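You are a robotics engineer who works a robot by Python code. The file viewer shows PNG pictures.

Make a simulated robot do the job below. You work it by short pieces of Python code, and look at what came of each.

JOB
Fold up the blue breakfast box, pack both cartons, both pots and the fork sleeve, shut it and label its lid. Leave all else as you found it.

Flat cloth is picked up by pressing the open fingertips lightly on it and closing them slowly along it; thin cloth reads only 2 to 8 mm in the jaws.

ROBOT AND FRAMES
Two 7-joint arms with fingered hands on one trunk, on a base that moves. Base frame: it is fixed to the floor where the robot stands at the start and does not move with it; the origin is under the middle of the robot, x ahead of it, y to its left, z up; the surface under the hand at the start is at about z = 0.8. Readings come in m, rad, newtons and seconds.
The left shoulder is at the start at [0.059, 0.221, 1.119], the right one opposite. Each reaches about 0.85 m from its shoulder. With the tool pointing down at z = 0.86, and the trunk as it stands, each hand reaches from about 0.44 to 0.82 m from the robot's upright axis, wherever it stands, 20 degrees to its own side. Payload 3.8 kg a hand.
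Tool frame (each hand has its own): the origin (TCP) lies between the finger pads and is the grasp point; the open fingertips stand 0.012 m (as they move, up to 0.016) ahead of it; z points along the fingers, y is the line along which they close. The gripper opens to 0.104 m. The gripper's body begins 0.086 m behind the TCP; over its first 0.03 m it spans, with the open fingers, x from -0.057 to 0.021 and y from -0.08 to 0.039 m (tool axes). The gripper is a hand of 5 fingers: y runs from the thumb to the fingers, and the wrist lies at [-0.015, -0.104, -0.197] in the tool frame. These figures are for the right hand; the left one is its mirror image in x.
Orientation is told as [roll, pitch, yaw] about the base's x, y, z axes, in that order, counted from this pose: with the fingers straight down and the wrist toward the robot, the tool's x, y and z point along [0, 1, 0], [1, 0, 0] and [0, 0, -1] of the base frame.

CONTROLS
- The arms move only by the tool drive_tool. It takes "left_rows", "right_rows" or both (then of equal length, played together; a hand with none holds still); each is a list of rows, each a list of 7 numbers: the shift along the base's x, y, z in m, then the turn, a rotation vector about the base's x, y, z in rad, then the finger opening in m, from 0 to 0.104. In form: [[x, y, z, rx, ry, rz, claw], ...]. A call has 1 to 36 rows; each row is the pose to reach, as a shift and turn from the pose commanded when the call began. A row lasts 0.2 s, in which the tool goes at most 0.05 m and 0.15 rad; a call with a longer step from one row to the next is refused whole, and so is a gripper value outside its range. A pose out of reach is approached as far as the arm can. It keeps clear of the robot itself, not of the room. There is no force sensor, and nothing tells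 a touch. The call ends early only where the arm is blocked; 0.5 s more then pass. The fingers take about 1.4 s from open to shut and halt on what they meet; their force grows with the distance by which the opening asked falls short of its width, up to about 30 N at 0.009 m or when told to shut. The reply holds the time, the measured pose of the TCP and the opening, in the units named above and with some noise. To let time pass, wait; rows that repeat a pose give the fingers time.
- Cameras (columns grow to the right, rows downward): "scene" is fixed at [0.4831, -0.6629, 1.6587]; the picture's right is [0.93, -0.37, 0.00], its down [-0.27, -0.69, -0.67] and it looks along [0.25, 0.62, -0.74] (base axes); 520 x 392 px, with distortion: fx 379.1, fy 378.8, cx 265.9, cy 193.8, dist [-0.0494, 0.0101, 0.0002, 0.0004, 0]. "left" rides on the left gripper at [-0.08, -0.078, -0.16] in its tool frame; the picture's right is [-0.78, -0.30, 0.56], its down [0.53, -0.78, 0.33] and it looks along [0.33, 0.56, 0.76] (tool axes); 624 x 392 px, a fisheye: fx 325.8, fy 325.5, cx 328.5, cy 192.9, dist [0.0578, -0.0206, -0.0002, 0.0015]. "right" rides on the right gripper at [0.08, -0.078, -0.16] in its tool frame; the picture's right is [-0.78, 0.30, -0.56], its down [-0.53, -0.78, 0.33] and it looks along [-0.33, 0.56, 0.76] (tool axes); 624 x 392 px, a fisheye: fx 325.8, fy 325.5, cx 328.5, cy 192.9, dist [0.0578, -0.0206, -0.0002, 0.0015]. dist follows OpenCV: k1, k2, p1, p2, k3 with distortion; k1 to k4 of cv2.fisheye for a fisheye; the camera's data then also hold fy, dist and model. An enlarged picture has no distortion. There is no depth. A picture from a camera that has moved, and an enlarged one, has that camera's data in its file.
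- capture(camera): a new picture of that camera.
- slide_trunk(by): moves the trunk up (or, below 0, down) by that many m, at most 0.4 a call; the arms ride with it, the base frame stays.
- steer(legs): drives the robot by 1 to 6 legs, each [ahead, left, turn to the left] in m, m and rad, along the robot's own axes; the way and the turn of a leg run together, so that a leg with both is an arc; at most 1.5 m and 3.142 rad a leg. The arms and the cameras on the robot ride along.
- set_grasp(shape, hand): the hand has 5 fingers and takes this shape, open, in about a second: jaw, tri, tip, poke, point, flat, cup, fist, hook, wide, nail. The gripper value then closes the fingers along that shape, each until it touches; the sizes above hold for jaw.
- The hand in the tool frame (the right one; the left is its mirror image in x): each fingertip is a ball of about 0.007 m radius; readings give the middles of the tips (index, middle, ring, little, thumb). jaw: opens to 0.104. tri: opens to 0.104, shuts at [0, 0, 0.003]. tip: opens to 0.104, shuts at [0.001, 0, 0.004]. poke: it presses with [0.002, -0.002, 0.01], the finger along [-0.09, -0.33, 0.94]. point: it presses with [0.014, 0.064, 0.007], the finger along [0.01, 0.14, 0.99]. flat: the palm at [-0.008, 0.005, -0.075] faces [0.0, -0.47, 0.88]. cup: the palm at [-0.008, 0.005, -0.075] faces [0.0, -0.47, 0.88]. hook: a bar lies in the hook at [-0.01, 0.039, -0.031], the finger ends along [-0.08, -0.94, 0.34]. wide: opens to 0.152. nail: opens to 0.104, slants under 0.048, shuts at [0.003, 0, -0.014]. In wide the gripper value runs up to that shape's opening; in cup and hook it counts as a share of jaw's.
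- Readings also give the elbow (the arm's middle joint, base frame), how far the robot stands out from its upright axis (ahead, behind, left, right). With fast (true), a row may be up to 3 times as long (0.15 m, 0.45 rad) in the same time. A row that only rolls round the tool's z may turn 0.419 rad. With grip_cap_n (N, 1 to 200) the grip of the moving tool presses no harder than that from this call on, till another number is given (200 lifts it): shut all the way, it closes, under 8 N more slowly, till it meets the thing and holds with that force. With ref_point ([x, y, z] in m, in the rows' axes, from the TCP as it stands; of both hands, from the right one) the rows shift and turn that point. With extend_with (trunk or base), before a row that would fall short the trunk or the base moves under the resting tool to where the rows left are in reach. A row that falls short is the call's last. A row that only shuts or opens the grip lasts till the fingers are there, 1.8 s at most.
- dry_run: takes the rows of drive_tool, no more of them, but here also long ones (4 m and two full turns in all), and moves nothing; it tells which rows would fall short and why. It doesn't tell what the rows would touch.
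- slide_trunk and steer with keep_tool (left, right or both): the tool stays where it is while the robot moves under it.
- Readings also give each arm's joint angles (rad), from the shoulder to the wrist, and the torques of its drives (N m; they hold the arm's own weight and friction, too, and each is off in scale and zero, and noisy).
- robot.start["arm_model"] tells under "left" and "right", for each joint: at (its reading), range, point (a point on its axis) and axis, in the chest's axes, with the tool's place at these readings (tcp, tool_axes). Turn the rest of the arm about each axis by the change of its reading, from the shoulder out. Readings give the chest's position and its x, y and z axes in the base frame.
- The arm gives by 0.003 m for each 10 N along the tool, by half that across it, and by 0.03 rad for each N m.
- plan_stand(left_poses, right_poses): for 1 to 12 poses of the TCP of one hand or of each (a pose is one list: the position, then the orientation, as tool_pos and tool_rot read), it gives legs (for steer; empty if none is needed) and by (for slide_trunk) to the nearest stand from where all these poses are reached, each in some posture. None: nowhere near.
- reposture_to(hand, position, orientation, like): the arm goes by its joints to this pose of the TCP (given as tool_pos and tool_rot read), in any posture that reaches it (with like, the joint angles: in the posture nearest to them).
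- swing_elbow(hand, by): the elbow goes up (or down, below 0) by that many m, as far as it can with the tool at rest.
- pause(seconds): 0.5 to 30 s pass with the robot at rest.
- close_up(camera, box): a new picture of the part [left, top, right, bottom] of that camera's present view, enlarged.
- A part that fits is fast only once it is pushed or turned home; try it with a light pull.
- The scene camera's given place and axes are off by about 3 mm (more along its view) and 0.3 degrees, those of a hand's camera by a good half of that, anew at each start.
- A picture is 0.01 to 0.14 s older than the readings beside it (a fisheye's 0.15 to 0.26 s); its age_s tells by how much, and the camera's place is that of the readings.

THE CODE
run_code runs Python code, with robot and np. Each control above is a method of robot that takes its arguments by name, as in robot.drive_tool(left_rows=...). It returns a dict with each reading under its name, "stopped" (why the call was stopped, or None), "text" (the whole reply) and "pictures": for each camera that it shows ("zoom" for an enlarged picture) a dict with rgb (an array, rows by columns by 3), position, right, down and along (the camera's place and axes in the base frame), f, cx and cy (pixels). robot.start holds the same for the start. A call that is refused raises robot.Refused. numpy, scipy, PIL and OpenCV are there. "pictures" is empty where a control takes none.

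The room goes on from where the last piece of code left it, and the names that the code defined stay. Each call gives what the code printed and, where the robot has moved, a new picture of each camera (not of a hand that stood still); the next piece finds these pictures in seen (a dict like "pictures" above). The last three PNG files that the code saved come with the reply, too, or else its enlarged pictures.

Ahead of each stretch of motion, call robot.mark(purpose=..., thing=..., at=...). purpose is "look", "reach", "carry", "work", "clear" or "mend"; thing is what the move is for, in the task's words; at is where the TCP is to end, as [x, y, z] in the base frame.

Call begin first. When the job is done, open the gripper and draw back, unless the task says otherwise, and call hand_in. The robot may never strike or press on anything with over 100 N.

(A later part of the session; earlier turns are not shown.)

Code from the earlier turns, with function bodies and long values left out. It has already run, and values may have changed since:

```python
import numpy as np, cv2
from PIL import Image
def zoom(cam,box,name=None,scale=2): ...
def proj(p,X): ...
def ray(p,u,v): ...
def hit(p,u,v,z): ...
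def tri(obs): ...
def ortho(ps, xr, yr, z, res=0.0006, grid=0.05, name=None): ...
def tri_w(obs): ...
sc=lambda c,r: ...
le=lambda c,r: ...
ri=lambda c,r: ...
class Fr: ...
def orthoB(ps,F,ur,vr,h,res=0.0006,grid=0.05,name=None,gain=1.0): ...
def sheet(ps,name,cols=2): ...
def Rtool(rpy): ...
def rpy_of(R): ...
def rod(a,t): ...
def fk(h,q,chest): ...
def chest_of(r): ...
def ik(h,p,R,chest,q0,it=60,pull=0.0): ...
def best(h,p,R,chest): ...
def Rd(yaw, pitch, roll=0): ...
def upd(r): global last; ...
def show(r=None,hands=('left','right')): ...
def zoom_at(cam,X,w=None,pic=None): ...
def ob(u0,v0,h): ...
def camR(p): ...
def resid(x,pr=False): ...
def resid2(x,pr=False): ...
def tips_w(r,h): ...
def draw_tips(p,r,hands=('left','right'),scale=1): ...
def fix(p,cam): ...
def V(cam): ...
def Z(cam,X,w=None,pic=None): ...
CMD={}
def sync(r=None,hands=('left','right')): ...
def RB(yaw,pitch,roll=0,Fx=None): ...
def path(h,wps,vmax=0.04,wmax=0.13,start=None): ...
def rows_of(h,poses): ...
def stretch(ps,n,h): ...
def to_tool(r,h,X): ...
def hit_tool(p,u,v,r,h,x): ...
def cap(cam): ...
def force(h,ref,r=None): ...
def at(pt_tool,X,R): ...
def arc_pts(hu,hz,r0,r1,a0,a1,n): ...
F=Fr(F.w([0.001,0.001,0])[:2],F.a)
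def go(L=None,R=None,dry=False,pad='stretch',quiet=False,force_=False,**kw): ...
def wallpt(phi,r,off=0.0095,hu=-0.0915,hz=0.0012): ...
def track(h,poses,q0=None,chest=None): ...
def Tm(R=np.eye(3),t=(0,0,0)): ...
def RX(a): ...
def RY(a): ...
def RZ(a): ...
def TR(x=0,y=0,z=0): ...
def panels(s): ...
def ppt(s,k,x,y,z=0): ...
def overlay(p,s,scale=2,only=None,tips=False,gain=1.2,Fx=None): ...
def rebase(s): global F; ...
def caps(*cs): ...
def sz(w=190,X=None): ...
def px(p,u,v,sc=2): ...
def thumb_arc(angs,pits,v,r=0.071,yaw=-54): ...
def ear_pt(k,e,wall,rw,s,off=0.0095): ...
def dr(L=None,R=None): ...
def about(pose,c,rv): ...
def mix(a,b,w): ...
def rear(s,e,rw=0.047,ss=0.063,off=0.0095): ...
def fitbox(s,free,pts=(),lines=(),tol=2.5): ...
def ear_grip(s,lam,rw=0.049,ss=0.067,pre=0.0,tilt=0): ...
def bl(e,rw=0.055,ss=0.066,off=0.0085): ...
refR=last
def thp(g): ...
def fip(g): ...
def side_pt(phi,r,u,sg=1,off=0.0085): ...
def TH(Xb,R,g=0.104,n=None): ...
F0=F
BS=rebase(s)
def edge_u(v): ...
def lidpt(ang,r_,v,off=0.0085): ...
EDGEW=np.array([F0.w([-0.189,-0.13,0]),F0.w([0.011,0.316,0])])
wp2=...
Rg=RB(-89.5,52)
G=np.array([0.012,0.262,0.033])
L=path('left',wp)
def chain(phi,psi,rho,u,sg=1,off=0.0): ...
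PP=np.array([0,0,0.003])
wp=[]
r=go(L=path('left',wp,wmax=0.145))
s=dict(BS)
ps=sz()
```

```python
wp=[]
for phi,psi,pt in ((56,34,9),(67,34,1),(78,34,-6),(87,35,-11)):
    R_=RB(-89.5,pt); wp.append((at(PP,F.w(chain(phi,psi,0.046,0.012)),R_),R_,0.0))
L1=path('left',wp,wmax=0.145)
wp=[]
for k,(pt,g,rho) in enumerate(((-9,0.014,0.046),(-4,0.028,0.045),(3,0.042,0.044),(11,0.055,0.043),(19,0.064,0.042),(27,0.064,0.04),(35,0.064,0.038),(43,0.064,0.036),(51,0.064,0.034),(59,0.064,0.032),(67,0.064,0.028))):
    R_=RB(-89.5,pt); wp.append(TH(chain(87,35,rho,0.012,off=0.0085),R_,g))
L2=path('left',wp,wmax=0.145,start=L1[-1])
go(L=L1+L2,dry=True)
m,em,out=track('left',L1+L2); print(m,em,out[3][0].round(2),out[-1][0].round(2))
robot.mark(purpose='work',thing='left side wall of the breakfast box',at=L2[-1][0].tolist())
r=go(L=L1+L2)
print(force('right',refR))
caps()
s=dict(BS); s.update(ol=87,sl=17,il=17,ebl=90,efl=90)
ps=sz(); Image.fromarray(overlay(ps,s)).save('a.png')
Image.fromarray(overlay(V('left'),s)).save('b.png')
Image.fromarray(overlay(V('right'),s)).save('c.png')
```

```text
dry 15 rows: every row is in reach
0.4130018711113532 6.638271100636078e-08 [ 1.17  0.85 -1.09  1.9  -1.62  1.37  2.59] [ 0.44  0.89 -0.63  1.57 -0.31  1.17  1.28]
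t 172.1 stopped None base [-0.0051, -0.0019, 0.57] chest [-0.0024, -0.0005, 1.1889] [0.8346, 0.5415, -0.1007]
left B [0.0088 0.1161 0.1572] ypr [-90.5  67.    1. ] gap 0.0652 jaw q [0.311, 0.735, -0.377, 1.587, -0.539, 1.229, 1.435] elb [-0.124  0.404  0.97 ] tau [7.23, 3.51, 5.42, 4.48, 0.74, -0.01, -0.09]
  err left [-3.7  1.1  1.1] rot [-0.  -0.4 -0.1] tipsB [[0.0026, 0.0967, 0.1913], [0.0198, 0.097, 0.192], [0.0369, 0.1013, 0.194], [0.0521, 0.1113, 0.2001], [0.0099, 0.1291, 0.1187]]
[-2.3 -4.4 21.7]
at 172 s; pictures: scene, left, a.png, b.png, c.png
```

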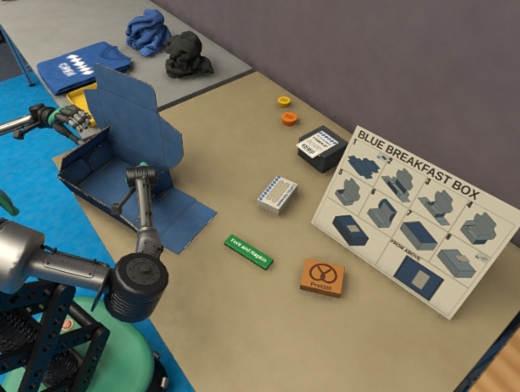

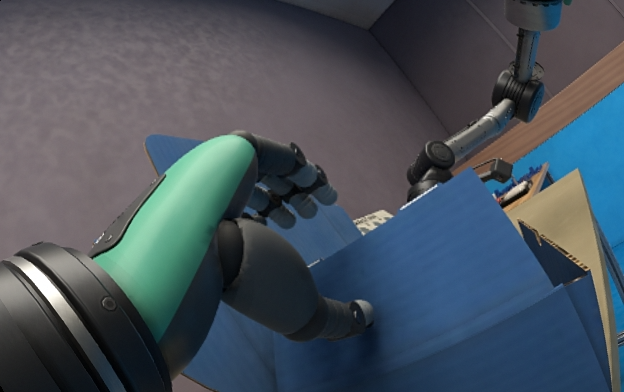

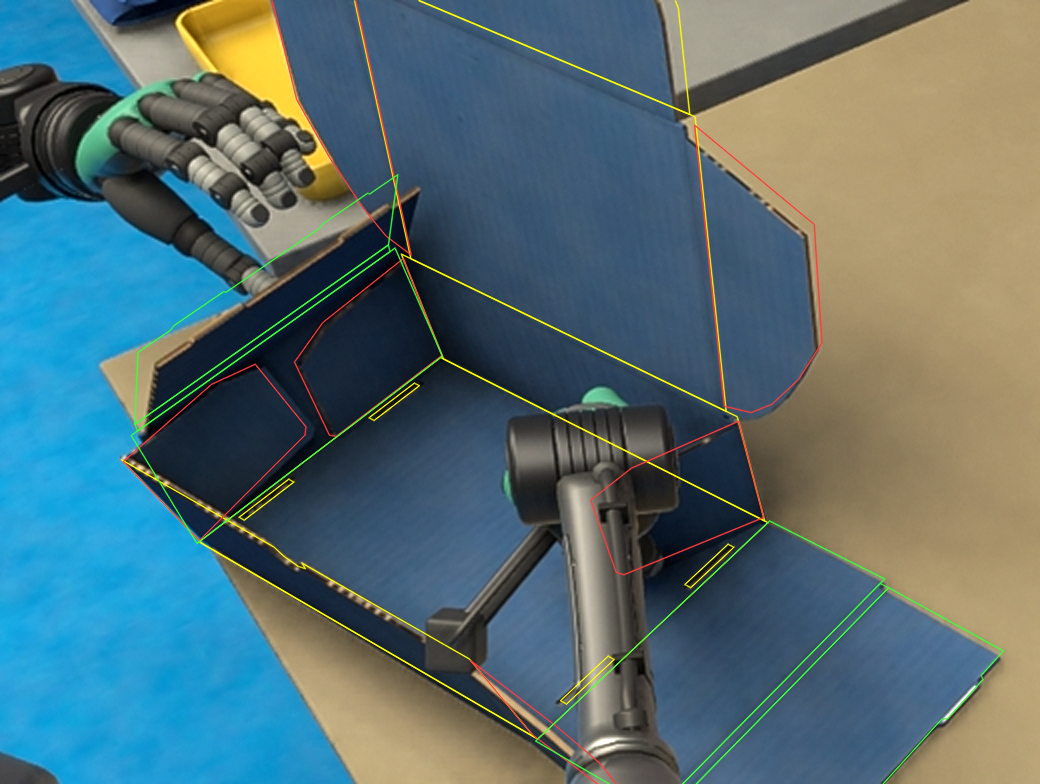

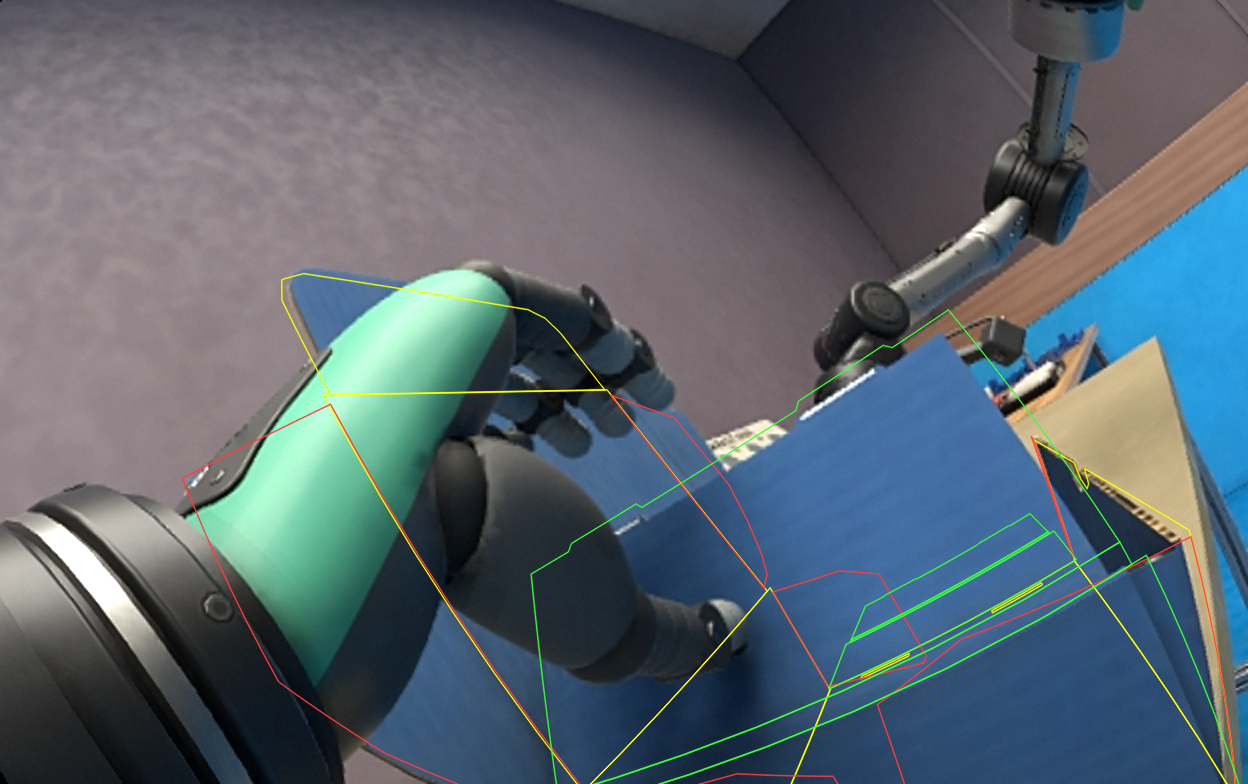

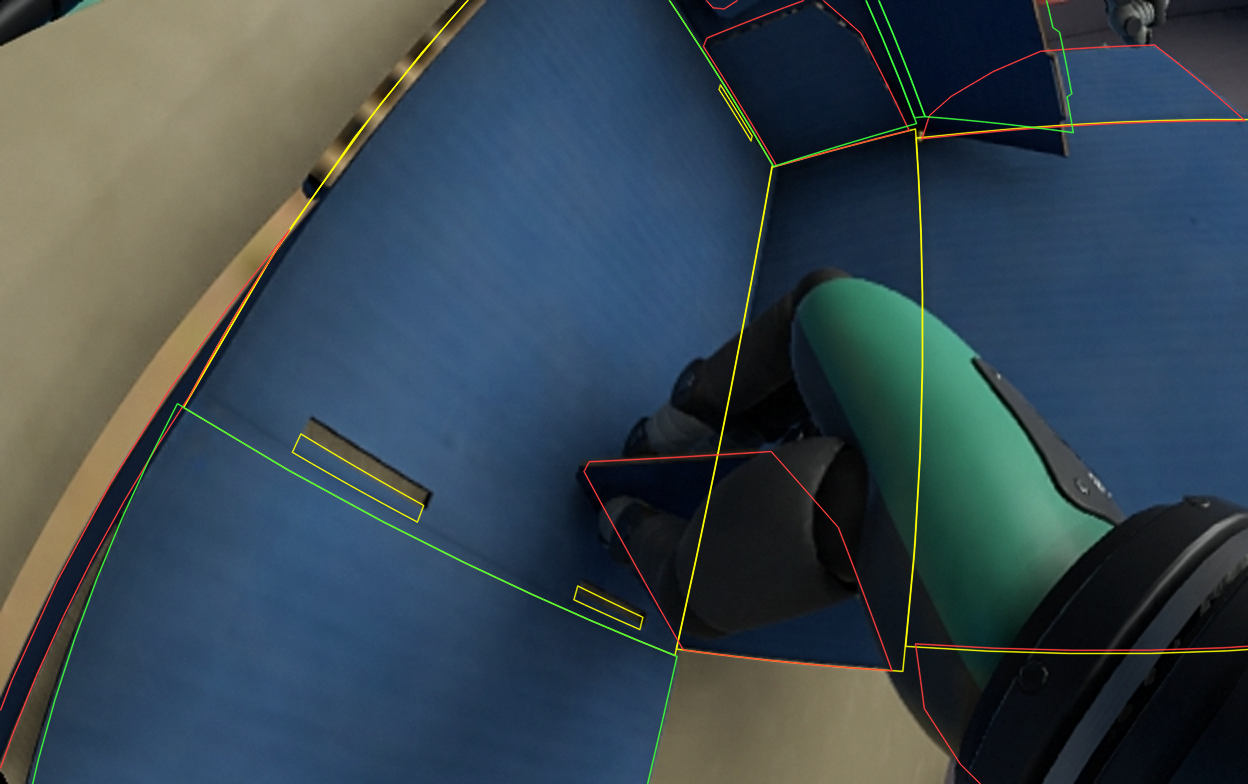

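```python
from scipy.optimize import brentq
def roll_pose(psi,zt,g,u,sg=1,phi=90,vt=0.1415,yaw=None):
    d=g+0.0138; T=np.array([u,sg*vt,zt])
    rho=brentq(lambda r_:np.linalg.norm(chain(phi,psi,r_,u,sg,0.0085)-T)-d,0.0,0.15)
    D=chain(phi,psi,rho,u,sg,0.0085)-T; pt=np.degrees(np.arctan2(D[2],-sg*D[1]))+np.degrees(0.002/d)
    R_=RB(-sg*89.5 if yaw is None else yaw,pt)
    return TH(T,R_,g),rho,pt
wp=[TH([0.012,0.139,0.100],RB(-89.5,63),0.064),TH([0.012,0.1425,0.082],RB(-89.5,59),0.064)]
for psi,zt in ((48,0.072),(58,0.069),(69,0.067),(80,0.065),(91,0.064),(102,0.062),(112,0.060)):
    w,rho,pt=roll_pose(psi,zt,0.064,0.008); print(psi,round(rho,3),round(pt,1)); wp.append(w)
L=path('left',wp,wmax=0.148)
robot.mark(purpose='work',thing='left inner wall of the breakfast box',at=L[-1][0].tolist())
r=go(L=L)
print(force('right',refR))
caps()
s=dict(BS); s.update(ol=90,sl=56,il=56,ebl=90,efl=90)
ps=sz(); Image.fromarray(overlay(ps,s)).save('a.png')
Image.fromarray(overlay(V('left'),s)).save('b.png')
Image.fromarray(overlay(V('right'),s)).save('c.png')
```

```text
48 0.055 54.9
58 0.054 49.2
69 0.054 42.2
80 0.055 35.2
91 0.057 26.9
102 0.061 18.8
112 0.065 10.8
NOTE stopped in row 9 (left hand): the arm was blocked; the commanded pose is now the measured one t: 174.2
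left_tool_pos: [0.3096, 0.3318, 0.9091]
left_tool_rot: [0.022, -0.359, -0.928]
left_finger_gap: 0.0751
left_shape: jaw
left_fingertips: [[-0.0059, 0.04, 0.0036], [0.0108, 0.0396, 0.0043], [0.0284, 0.0399, 0.0004], [0.0435, 0.0412, -0.0119], [-0.0079, -0.0638, -0.0012]]
left_joint angles: [0.693, 0.97, -0.738, 1.852, -1.232, 1.028, 2.066]
left_joint torques: [5.08, 1.17, 4.08, 2.88, 0.65, 
t 174.2 stopped stopped in row 9 (left hand): the arm was blocked; the commanded pose is now the measured one base [-0.0051, -0.0019, 0.57] chest [-0.0003, 0.0022, 1.1861] [0.8345, 0.5411, -0.1043]
left B [0.0181 0.1113 0.1091] ypr [-90.   20.6   1.3] gap 0.0751 jaw q [0.693, 0.97, -0.738, 1.852, -1.232, 1.028, 2.066] elb [-0.111  0.463  1.043] tau [5.08, 1.17, 4.08, 2.88, 0.65, -0.23, 0.04]
right B [ 0.0305 -0.0996  0.0203] ypr [ 82.7   0.1 -22.6] gap 0.0012 jaw q [0.845, 0.949, -1.134, 1.944, 1.18, -0.749, -0.792] elb [ 0.389 -0.272  1.049] tau [9.82, 2.55, 5.59, 1.44, -0.16, 0.23, -0.03]
Traceback (most recent call last):
  File "code75", line 14, in <module>
    r=go(L=L)
  File "code34", line 19, in go
    sync(r,tuple(P)); show(r); raise RuntimeError('call ended early')
                               ^^^^^^^^^^^^^^^^^^^^^^^^^^^^^^^^^^^^^^
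RuntimeError: call ended early
at 175 s; pictures: scene, left
```

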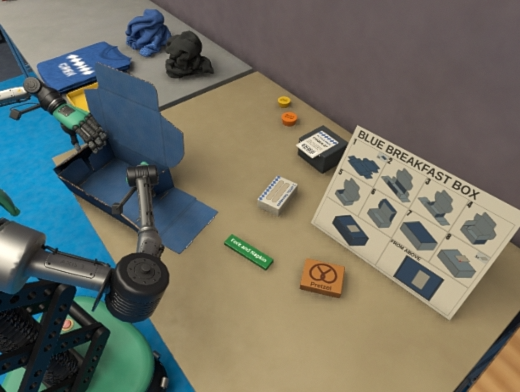

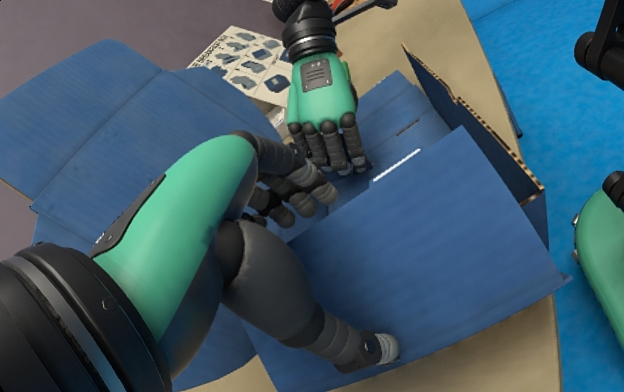

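```python
r=upd(robot.pause(seconds=0.5)); show(r)
print(F.b(tips_w(r,'left')).round(4), force('right',refR), CMD['left'][2], F.b(CMD['right'][0]))
caps()
s=dict(BS); s.update(ol=72,sl=50,il=50,ebl=90,efl=90)
ps=sz(); Image.fromarray(overlay(ps,s)).save('a.png')
pl=V('left'); pr=V('right')
Image.fromarray(overlay(pl,s)).save('b.png')
Image.fromarray(overlay(pr,s)).save('c.png')
```

```text
t 176.1 stopped None base [-0.0051, -0.0019, 0.57] chest [-0.0021, -0.0012, 1.1879] [0.8346, 0.5415, -0.101]
left B [0.0143 0.1101 0.1134] ypr [-89.8  21.    1.3] gap 0.0627 jaw q [0.688, 0.974, -0.733, 1.857, -1.222, 1.026, 2.065] elb [-0.111  0.466  1.044] tau [4.04, 1.96, 2.88, 0.05, -0.61, -0.81, -0.56]
right B [ 0.0296 -0.0997  0.0208] ypr [ 82.7   0.3 -23. ] gap 0.0007 jaw q [0.841, 0.948, -1.136, 1.937, 1.182, -0.74, -0.801] elb [ 0.392 -0.272  1.05 ] tau [10.04, 2.23, 4.84, 2.68, 0.2, 0.07, 0.08]
[[0.0092 0.0759 0.1222]
 [0.0256 0.0736 0.1235]
 [0.0427 0.0742 0.1273]
 [0.0564 0.0751 0.1417]
 [0.0078 0.1505 0.0949]] [ 1.  -0.7  3.5] 0.064 [ 0.0260403  -0.10114486  0.009     ]
at 176 s; pictures: scene, left, a.png, b.png, c.png
```

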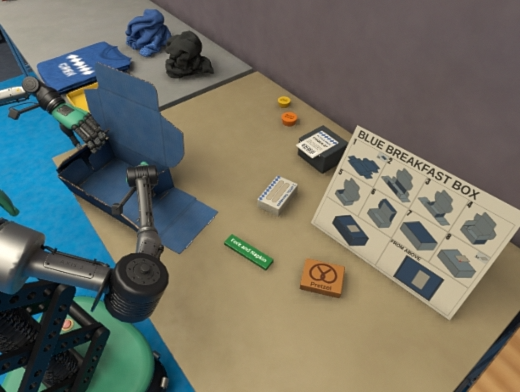

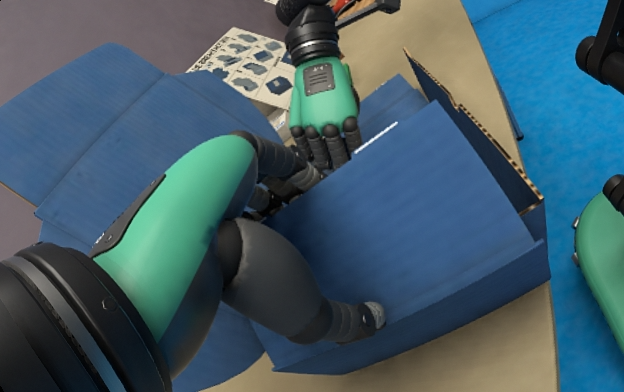

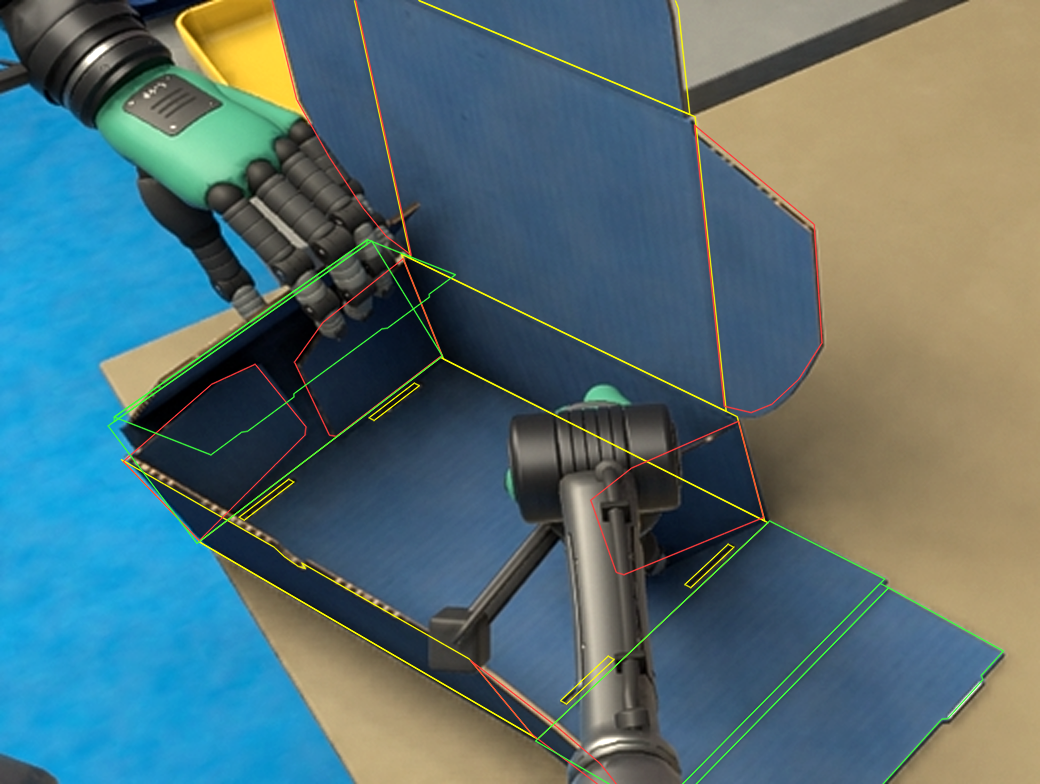

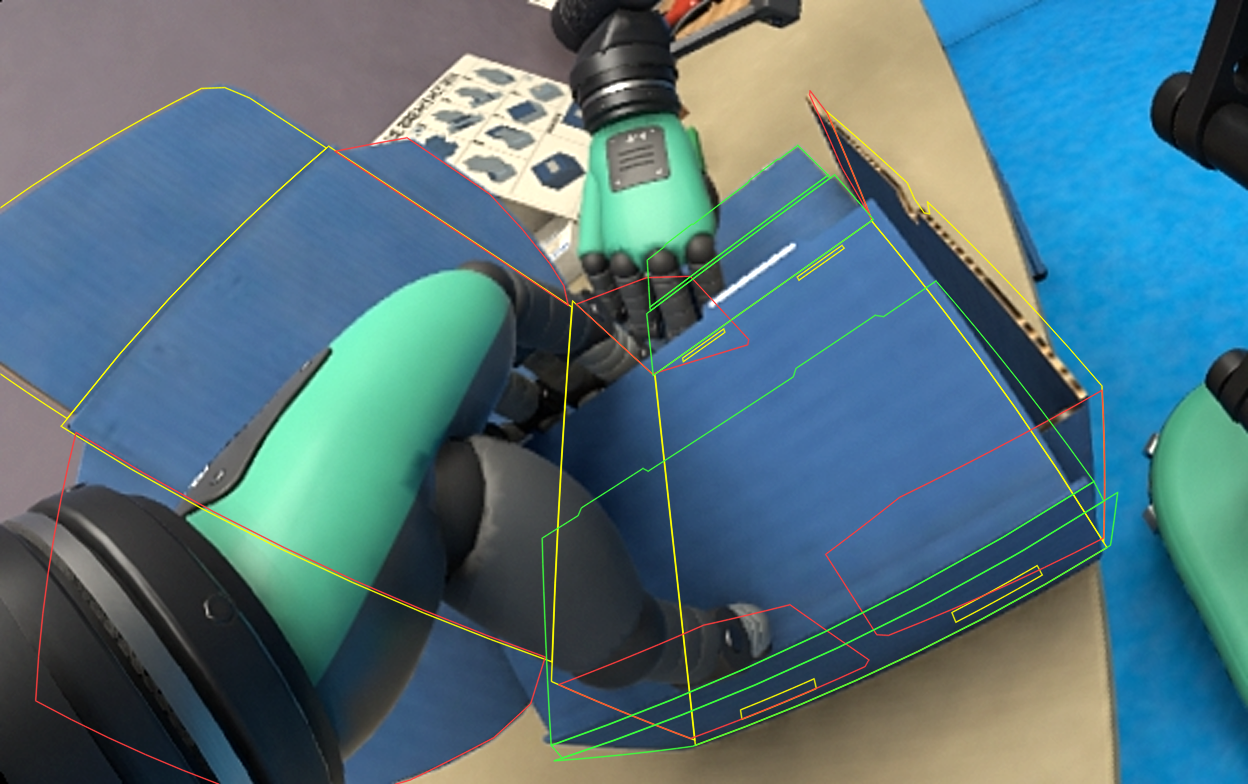

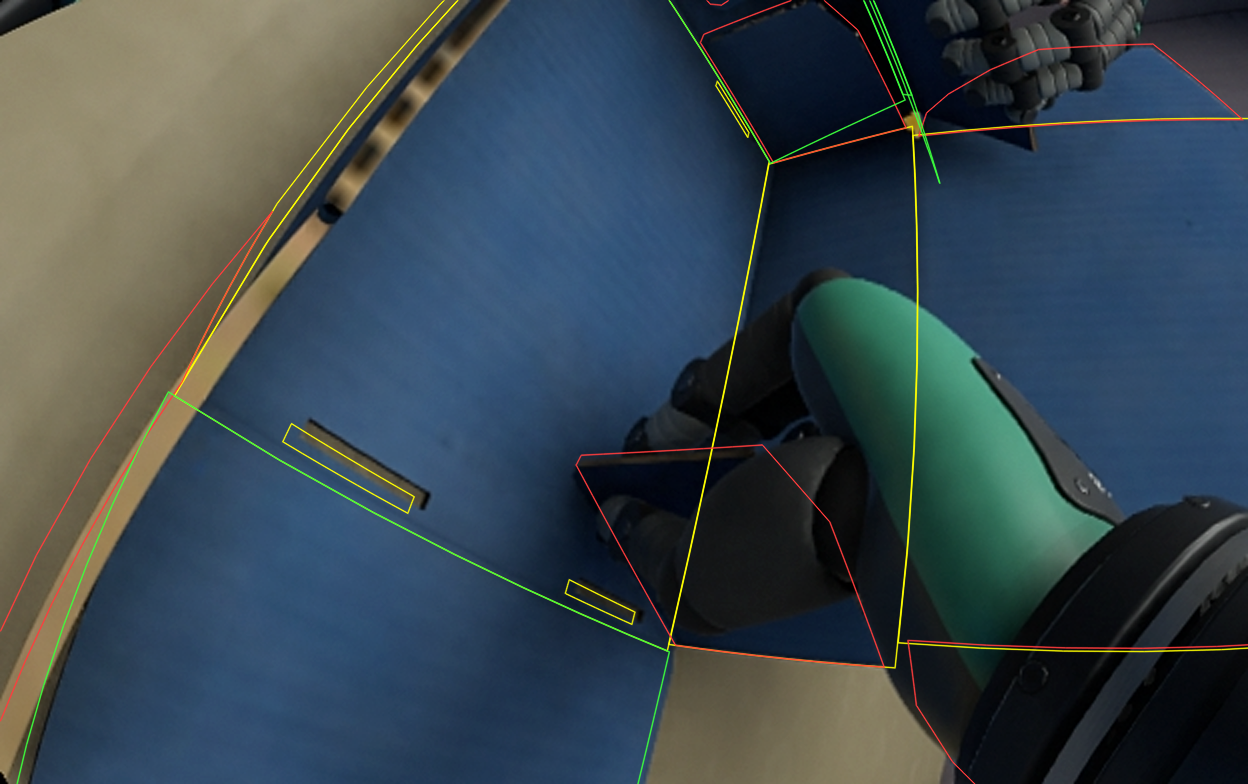

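```python
sync()
CMD['right'][2]=0.0
wp=[]
for v,z,pt,g in ((0.156,0.100,27,0.08),(0.165,0.103,35,0.095),(0.177,0.104,43,0.104),(0.19,0.102,51,0.104),(0.205,0.095,59,0.104),(0.216,0.08,66,0.09),(0.218,0.063,70,0.075),(0.213,0.052,71,0.064)):
    wp.append(TH([0.008,v,z],RB(-89.5,pt),g))
L=path('left',wp,wmax=0.148)
p=CMD['right'][0]+F.R@np.array([-0.002,0,-0.0105])
robot.mark(purpose='mend',thing='left side wall of the breakfast box',at=L[-1][0].tolist())
r=go(L=L,R=path('right',[(p,None,None,2)]),pad='hold')
print(force('right',refR))
caps()
s=dict(BS); s.update(ol=58,sl=28,il=28,ebl=90,efl=90,f=86)
ps=sz(); Image.fromarray(overlay(ps,s)).save('a.png')
pl=V('left'); pr=V('right')
Image.fromarray(overlay(pl,s)).save('b.png')
Image.fromarray(overlay(pr,s)).save('c.png')
```

```text
t 178.3 stopped None base [-0.0052, -0.0017, 0.57] chest [-0.0023, -0.0001, 1.1878] [0.8344, 0.5419, -0.1009]
left B [0.0085 0.2044 0.0834] ypr [-90.5  71.7   1.1] gap 0.0694 jaw q [0.339, 0.716, -0.393, 1.169, -0.44, 1.595, 1.239] elb [-0.117  0.403  0.969] tau [5.35, 1.83, 1.16, 4.46, -0.33, -0.17, -0.01]
right B [ 0.0319 -0.098   0.0178] ypr [ 82.7   0.6 -23.7] gap 0.0007 jaw q [0.833, 0.948, -1.134, 1.939, 1.166, -0.726, -0.798] elb [ 0.389 -0.274  1.048] tau [0.68, 2.07, -3.0, -0.01, 0.38, -1.35, 0.11]
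  err left [-0.   2.1 -5.9] rot [-0.7 -0.3 -0. ] tipsB [[0.0027, 0.1877, 0.121], [0.0199, 0.1878, 0.1223], [0.0347, 0.1928, 0.1213], [0.0499, 0.2034, 0.1347], [0.0092, 0.2148, 0.0414]]
  err right [4.3 1.7 7.5] rot [ 0.1 -0.7 -0. ] tipsB [[0.0296, -0.0927, 0.0119], [0.0429, -0.0976, 0.0206], [0.0554, -0.1028, 0.0288], [0.0645, -0.1022, 0.0469], [0.0285, -0.1045, 0.0154]]
[-1.1 -6.  24.6]
at 178 s; pictures: scene, left, a.png, b.png, c.png
```

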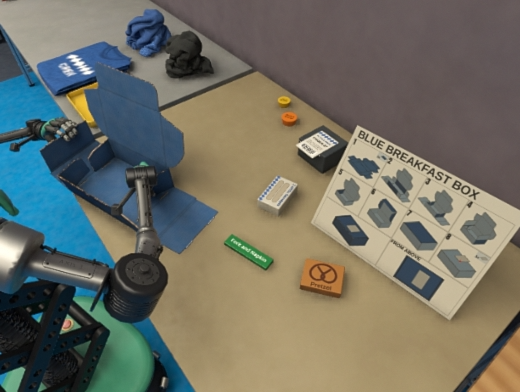

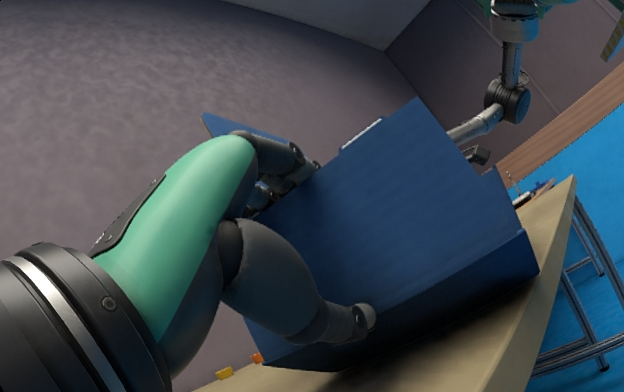

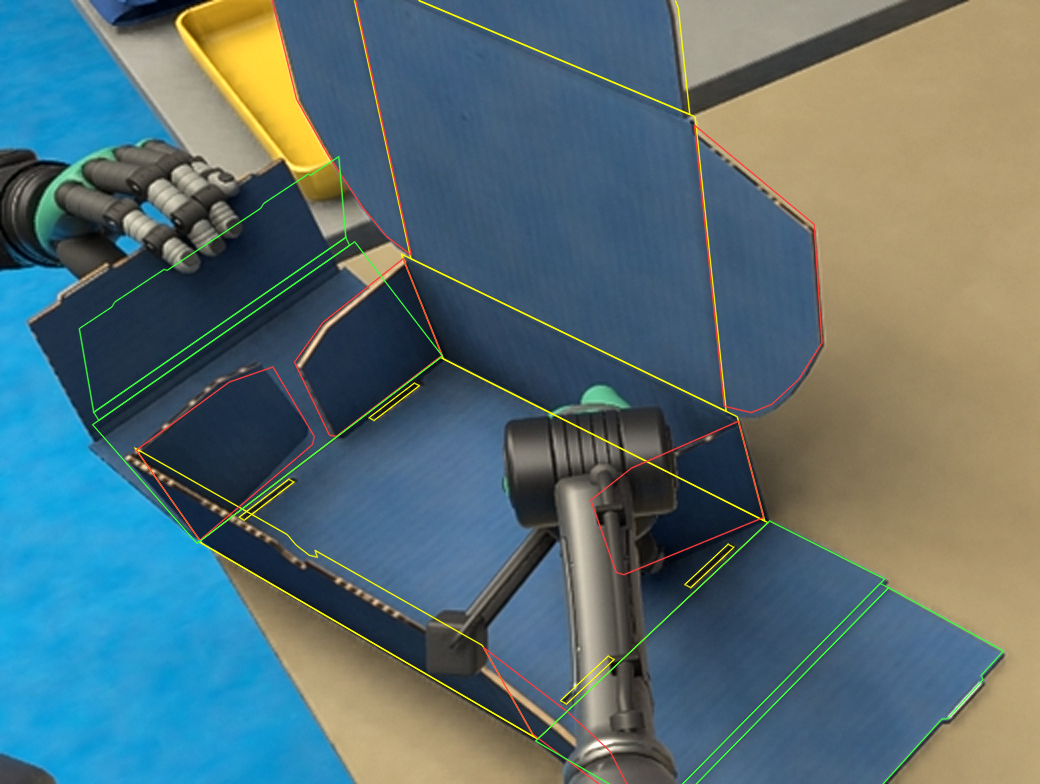

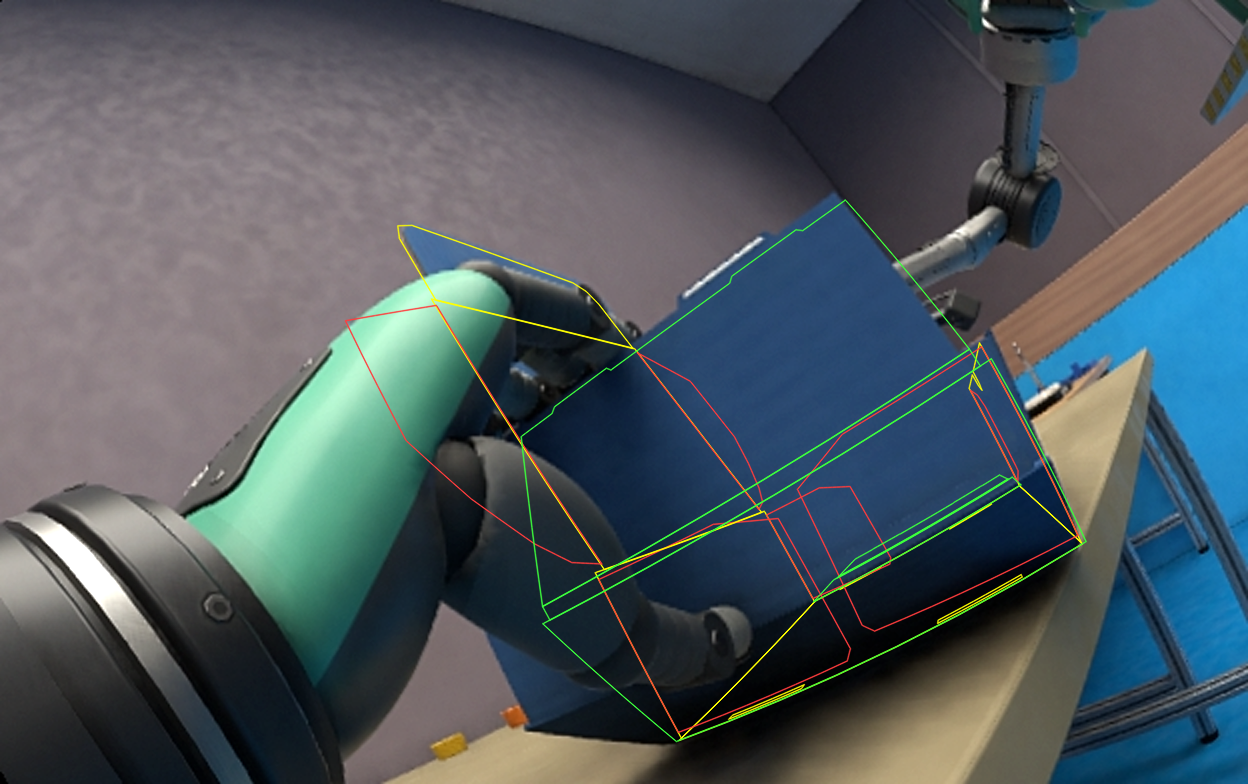

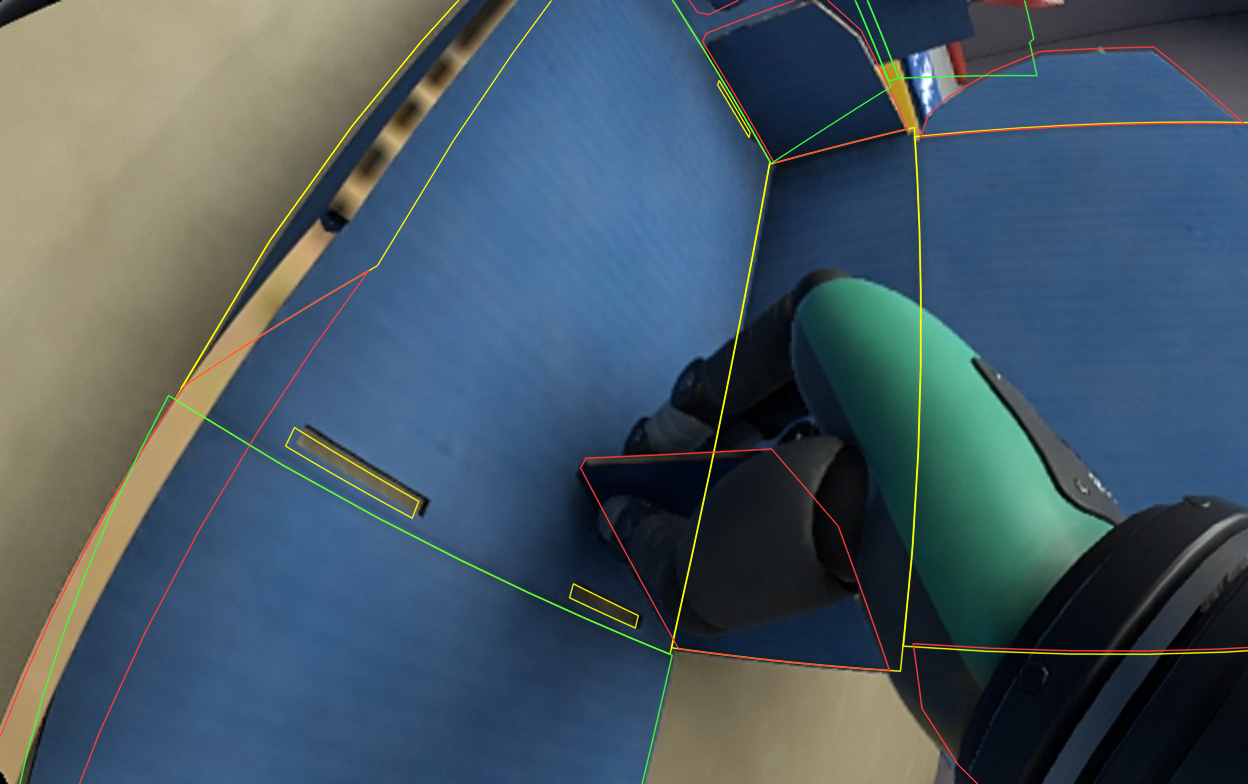

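```python
CMD['left'][0]=CMD['left'][0]+np.array([0,0,-0.005])
wp=[TH([0.008,0.214,0.052],RB(-89.5,71),0.08),TH([0.008,0.218,0.055],RB(-89.5,72),0.095),TH([0.008,0.228,0.056],RB(-89.5,73),0.104),TH([0.008,0.245,0.056],RB(-89.5,73),0.104)]
L=path('left',wp,wmax=0.148)
robot.mark(purpose='mend',thing='left side wall of the breakfast box',at=L[-1][0].tolist())
r=go(L=L)
print(force('right',refR))
caps()
s=dict(BS); s.update(ol=45,sl=28,il=28,ebl=90,efl=88,f=82)
ps=sz(); Image.fromarray(overlay(ps,s)).save('a.png')
pl=V('left'); pr=V('right')
Image.fromarray(overlay(pl,s)).save('b.png')
Image.fromarray(overlay(pr,s)).save('c.png')
```

```text
t 179.7 stopped None base [-0.0051, -0.0019, 0.57] chest [-0.0011, -0.001, 1.1876] [0.8346, 0.5415, -0.1014]
left B [0.0075 0.229  0.1111] ypr [-89.6  74.2  -0.2] gap 0.1036 jaw q [0.321, 0.763, -0.353, 1.194, -0.372, 1.63, 1.283] elb [-0.129  0.411  0.977] tau [6.89, 5.02, 5.32, 3.35, 0.88, 0.36, -0.1]
  err left [-1.1 -0.8 -1.7] rot [-1.2  0.  -0.3] tipsB [[0.0019, 0.2099, 0.1664], [0.0182, 0.2091, 0.167], [0.0356, 0.2132, 0.1683], [0.05, 0.2318, 0.1705], [0.0071, 0.2425, 0.0536]]
[-1.5 -5.  24.4]
at 180 s; pictures: scene, left, a.png, b.png, c.png
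```

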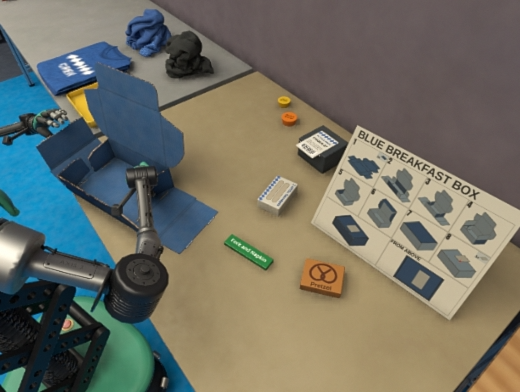

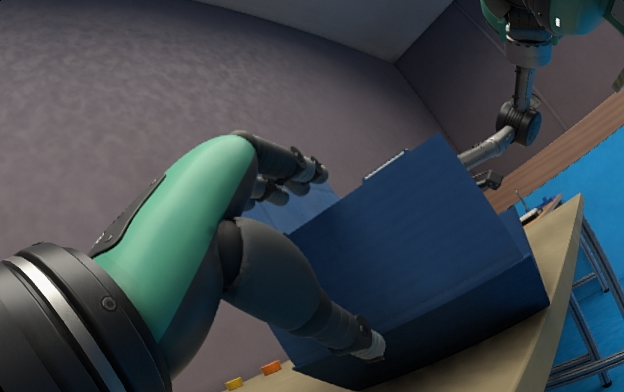

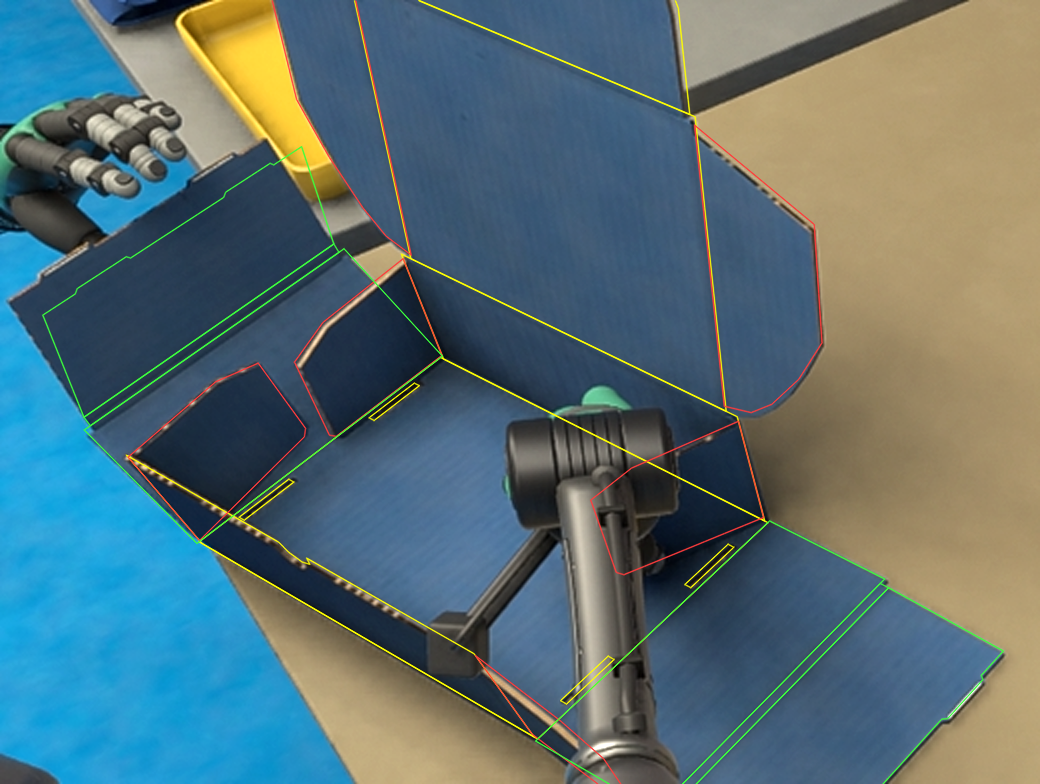

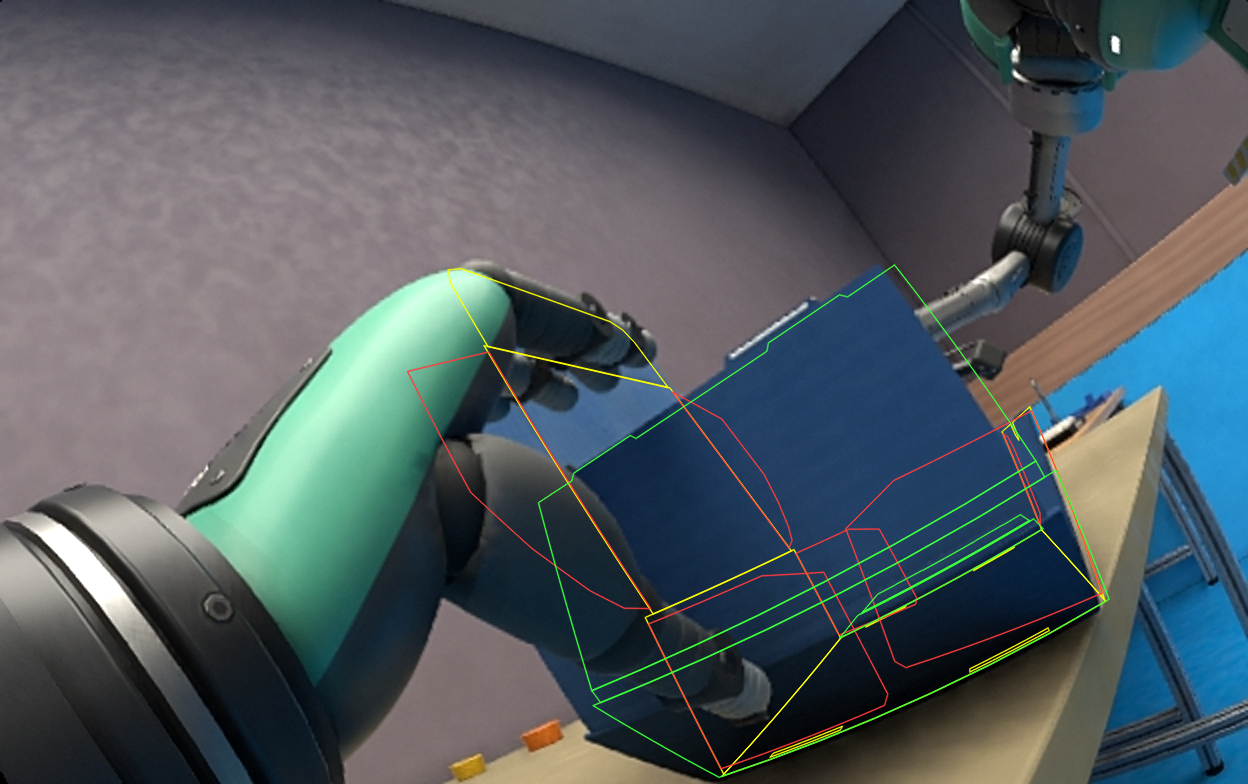

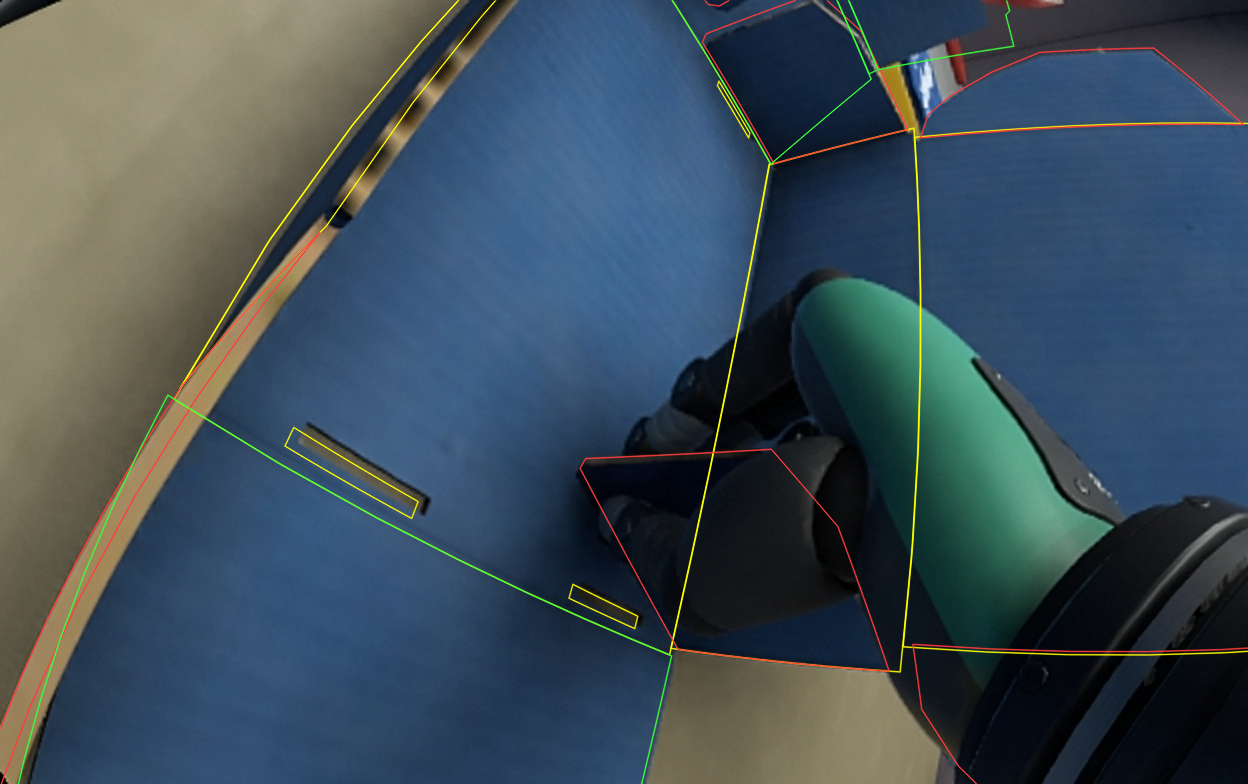

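```python
def _tie(s):
    return s
pts=[px(ps,8,300)+('il',0.082,0.086),px(ps,266,140)+('il',0.082,-0.086),px(ps,86,437)+('ol',0.0845,0.093),
     px(pl,884,262)+('il',0.082,0.086),px(pl,1048,507)+('ol',0.0845,0.093),px(pl,583,737)+('ol',0.0845,-0.093),px(ps,130,457)+('f',0.0822,-0.1305)]
s.update(sl=22)
s=fitbox(s,['ol','il','f'],pts,tol=4)
Image.fromarray(overlay(ps,s)).save('a.png')
Image.fromarray(overlay(pl,s)).save('b.png')
print(ppt(s,'il',0.0845,0),ppt(s,'il',0,0))
```

```text
{'ol': np.float64(37.1), 'il': np.float64(23.9), 'f': np.float64(82.3)} rms mm 2.3
[4.74757185e-17 2.13811628e-01 1.41189240e-01] [4.51801811e-17 2.03473447e-01 5.73240389e-02]
at 180 s; pictures: a.png, b.png
```

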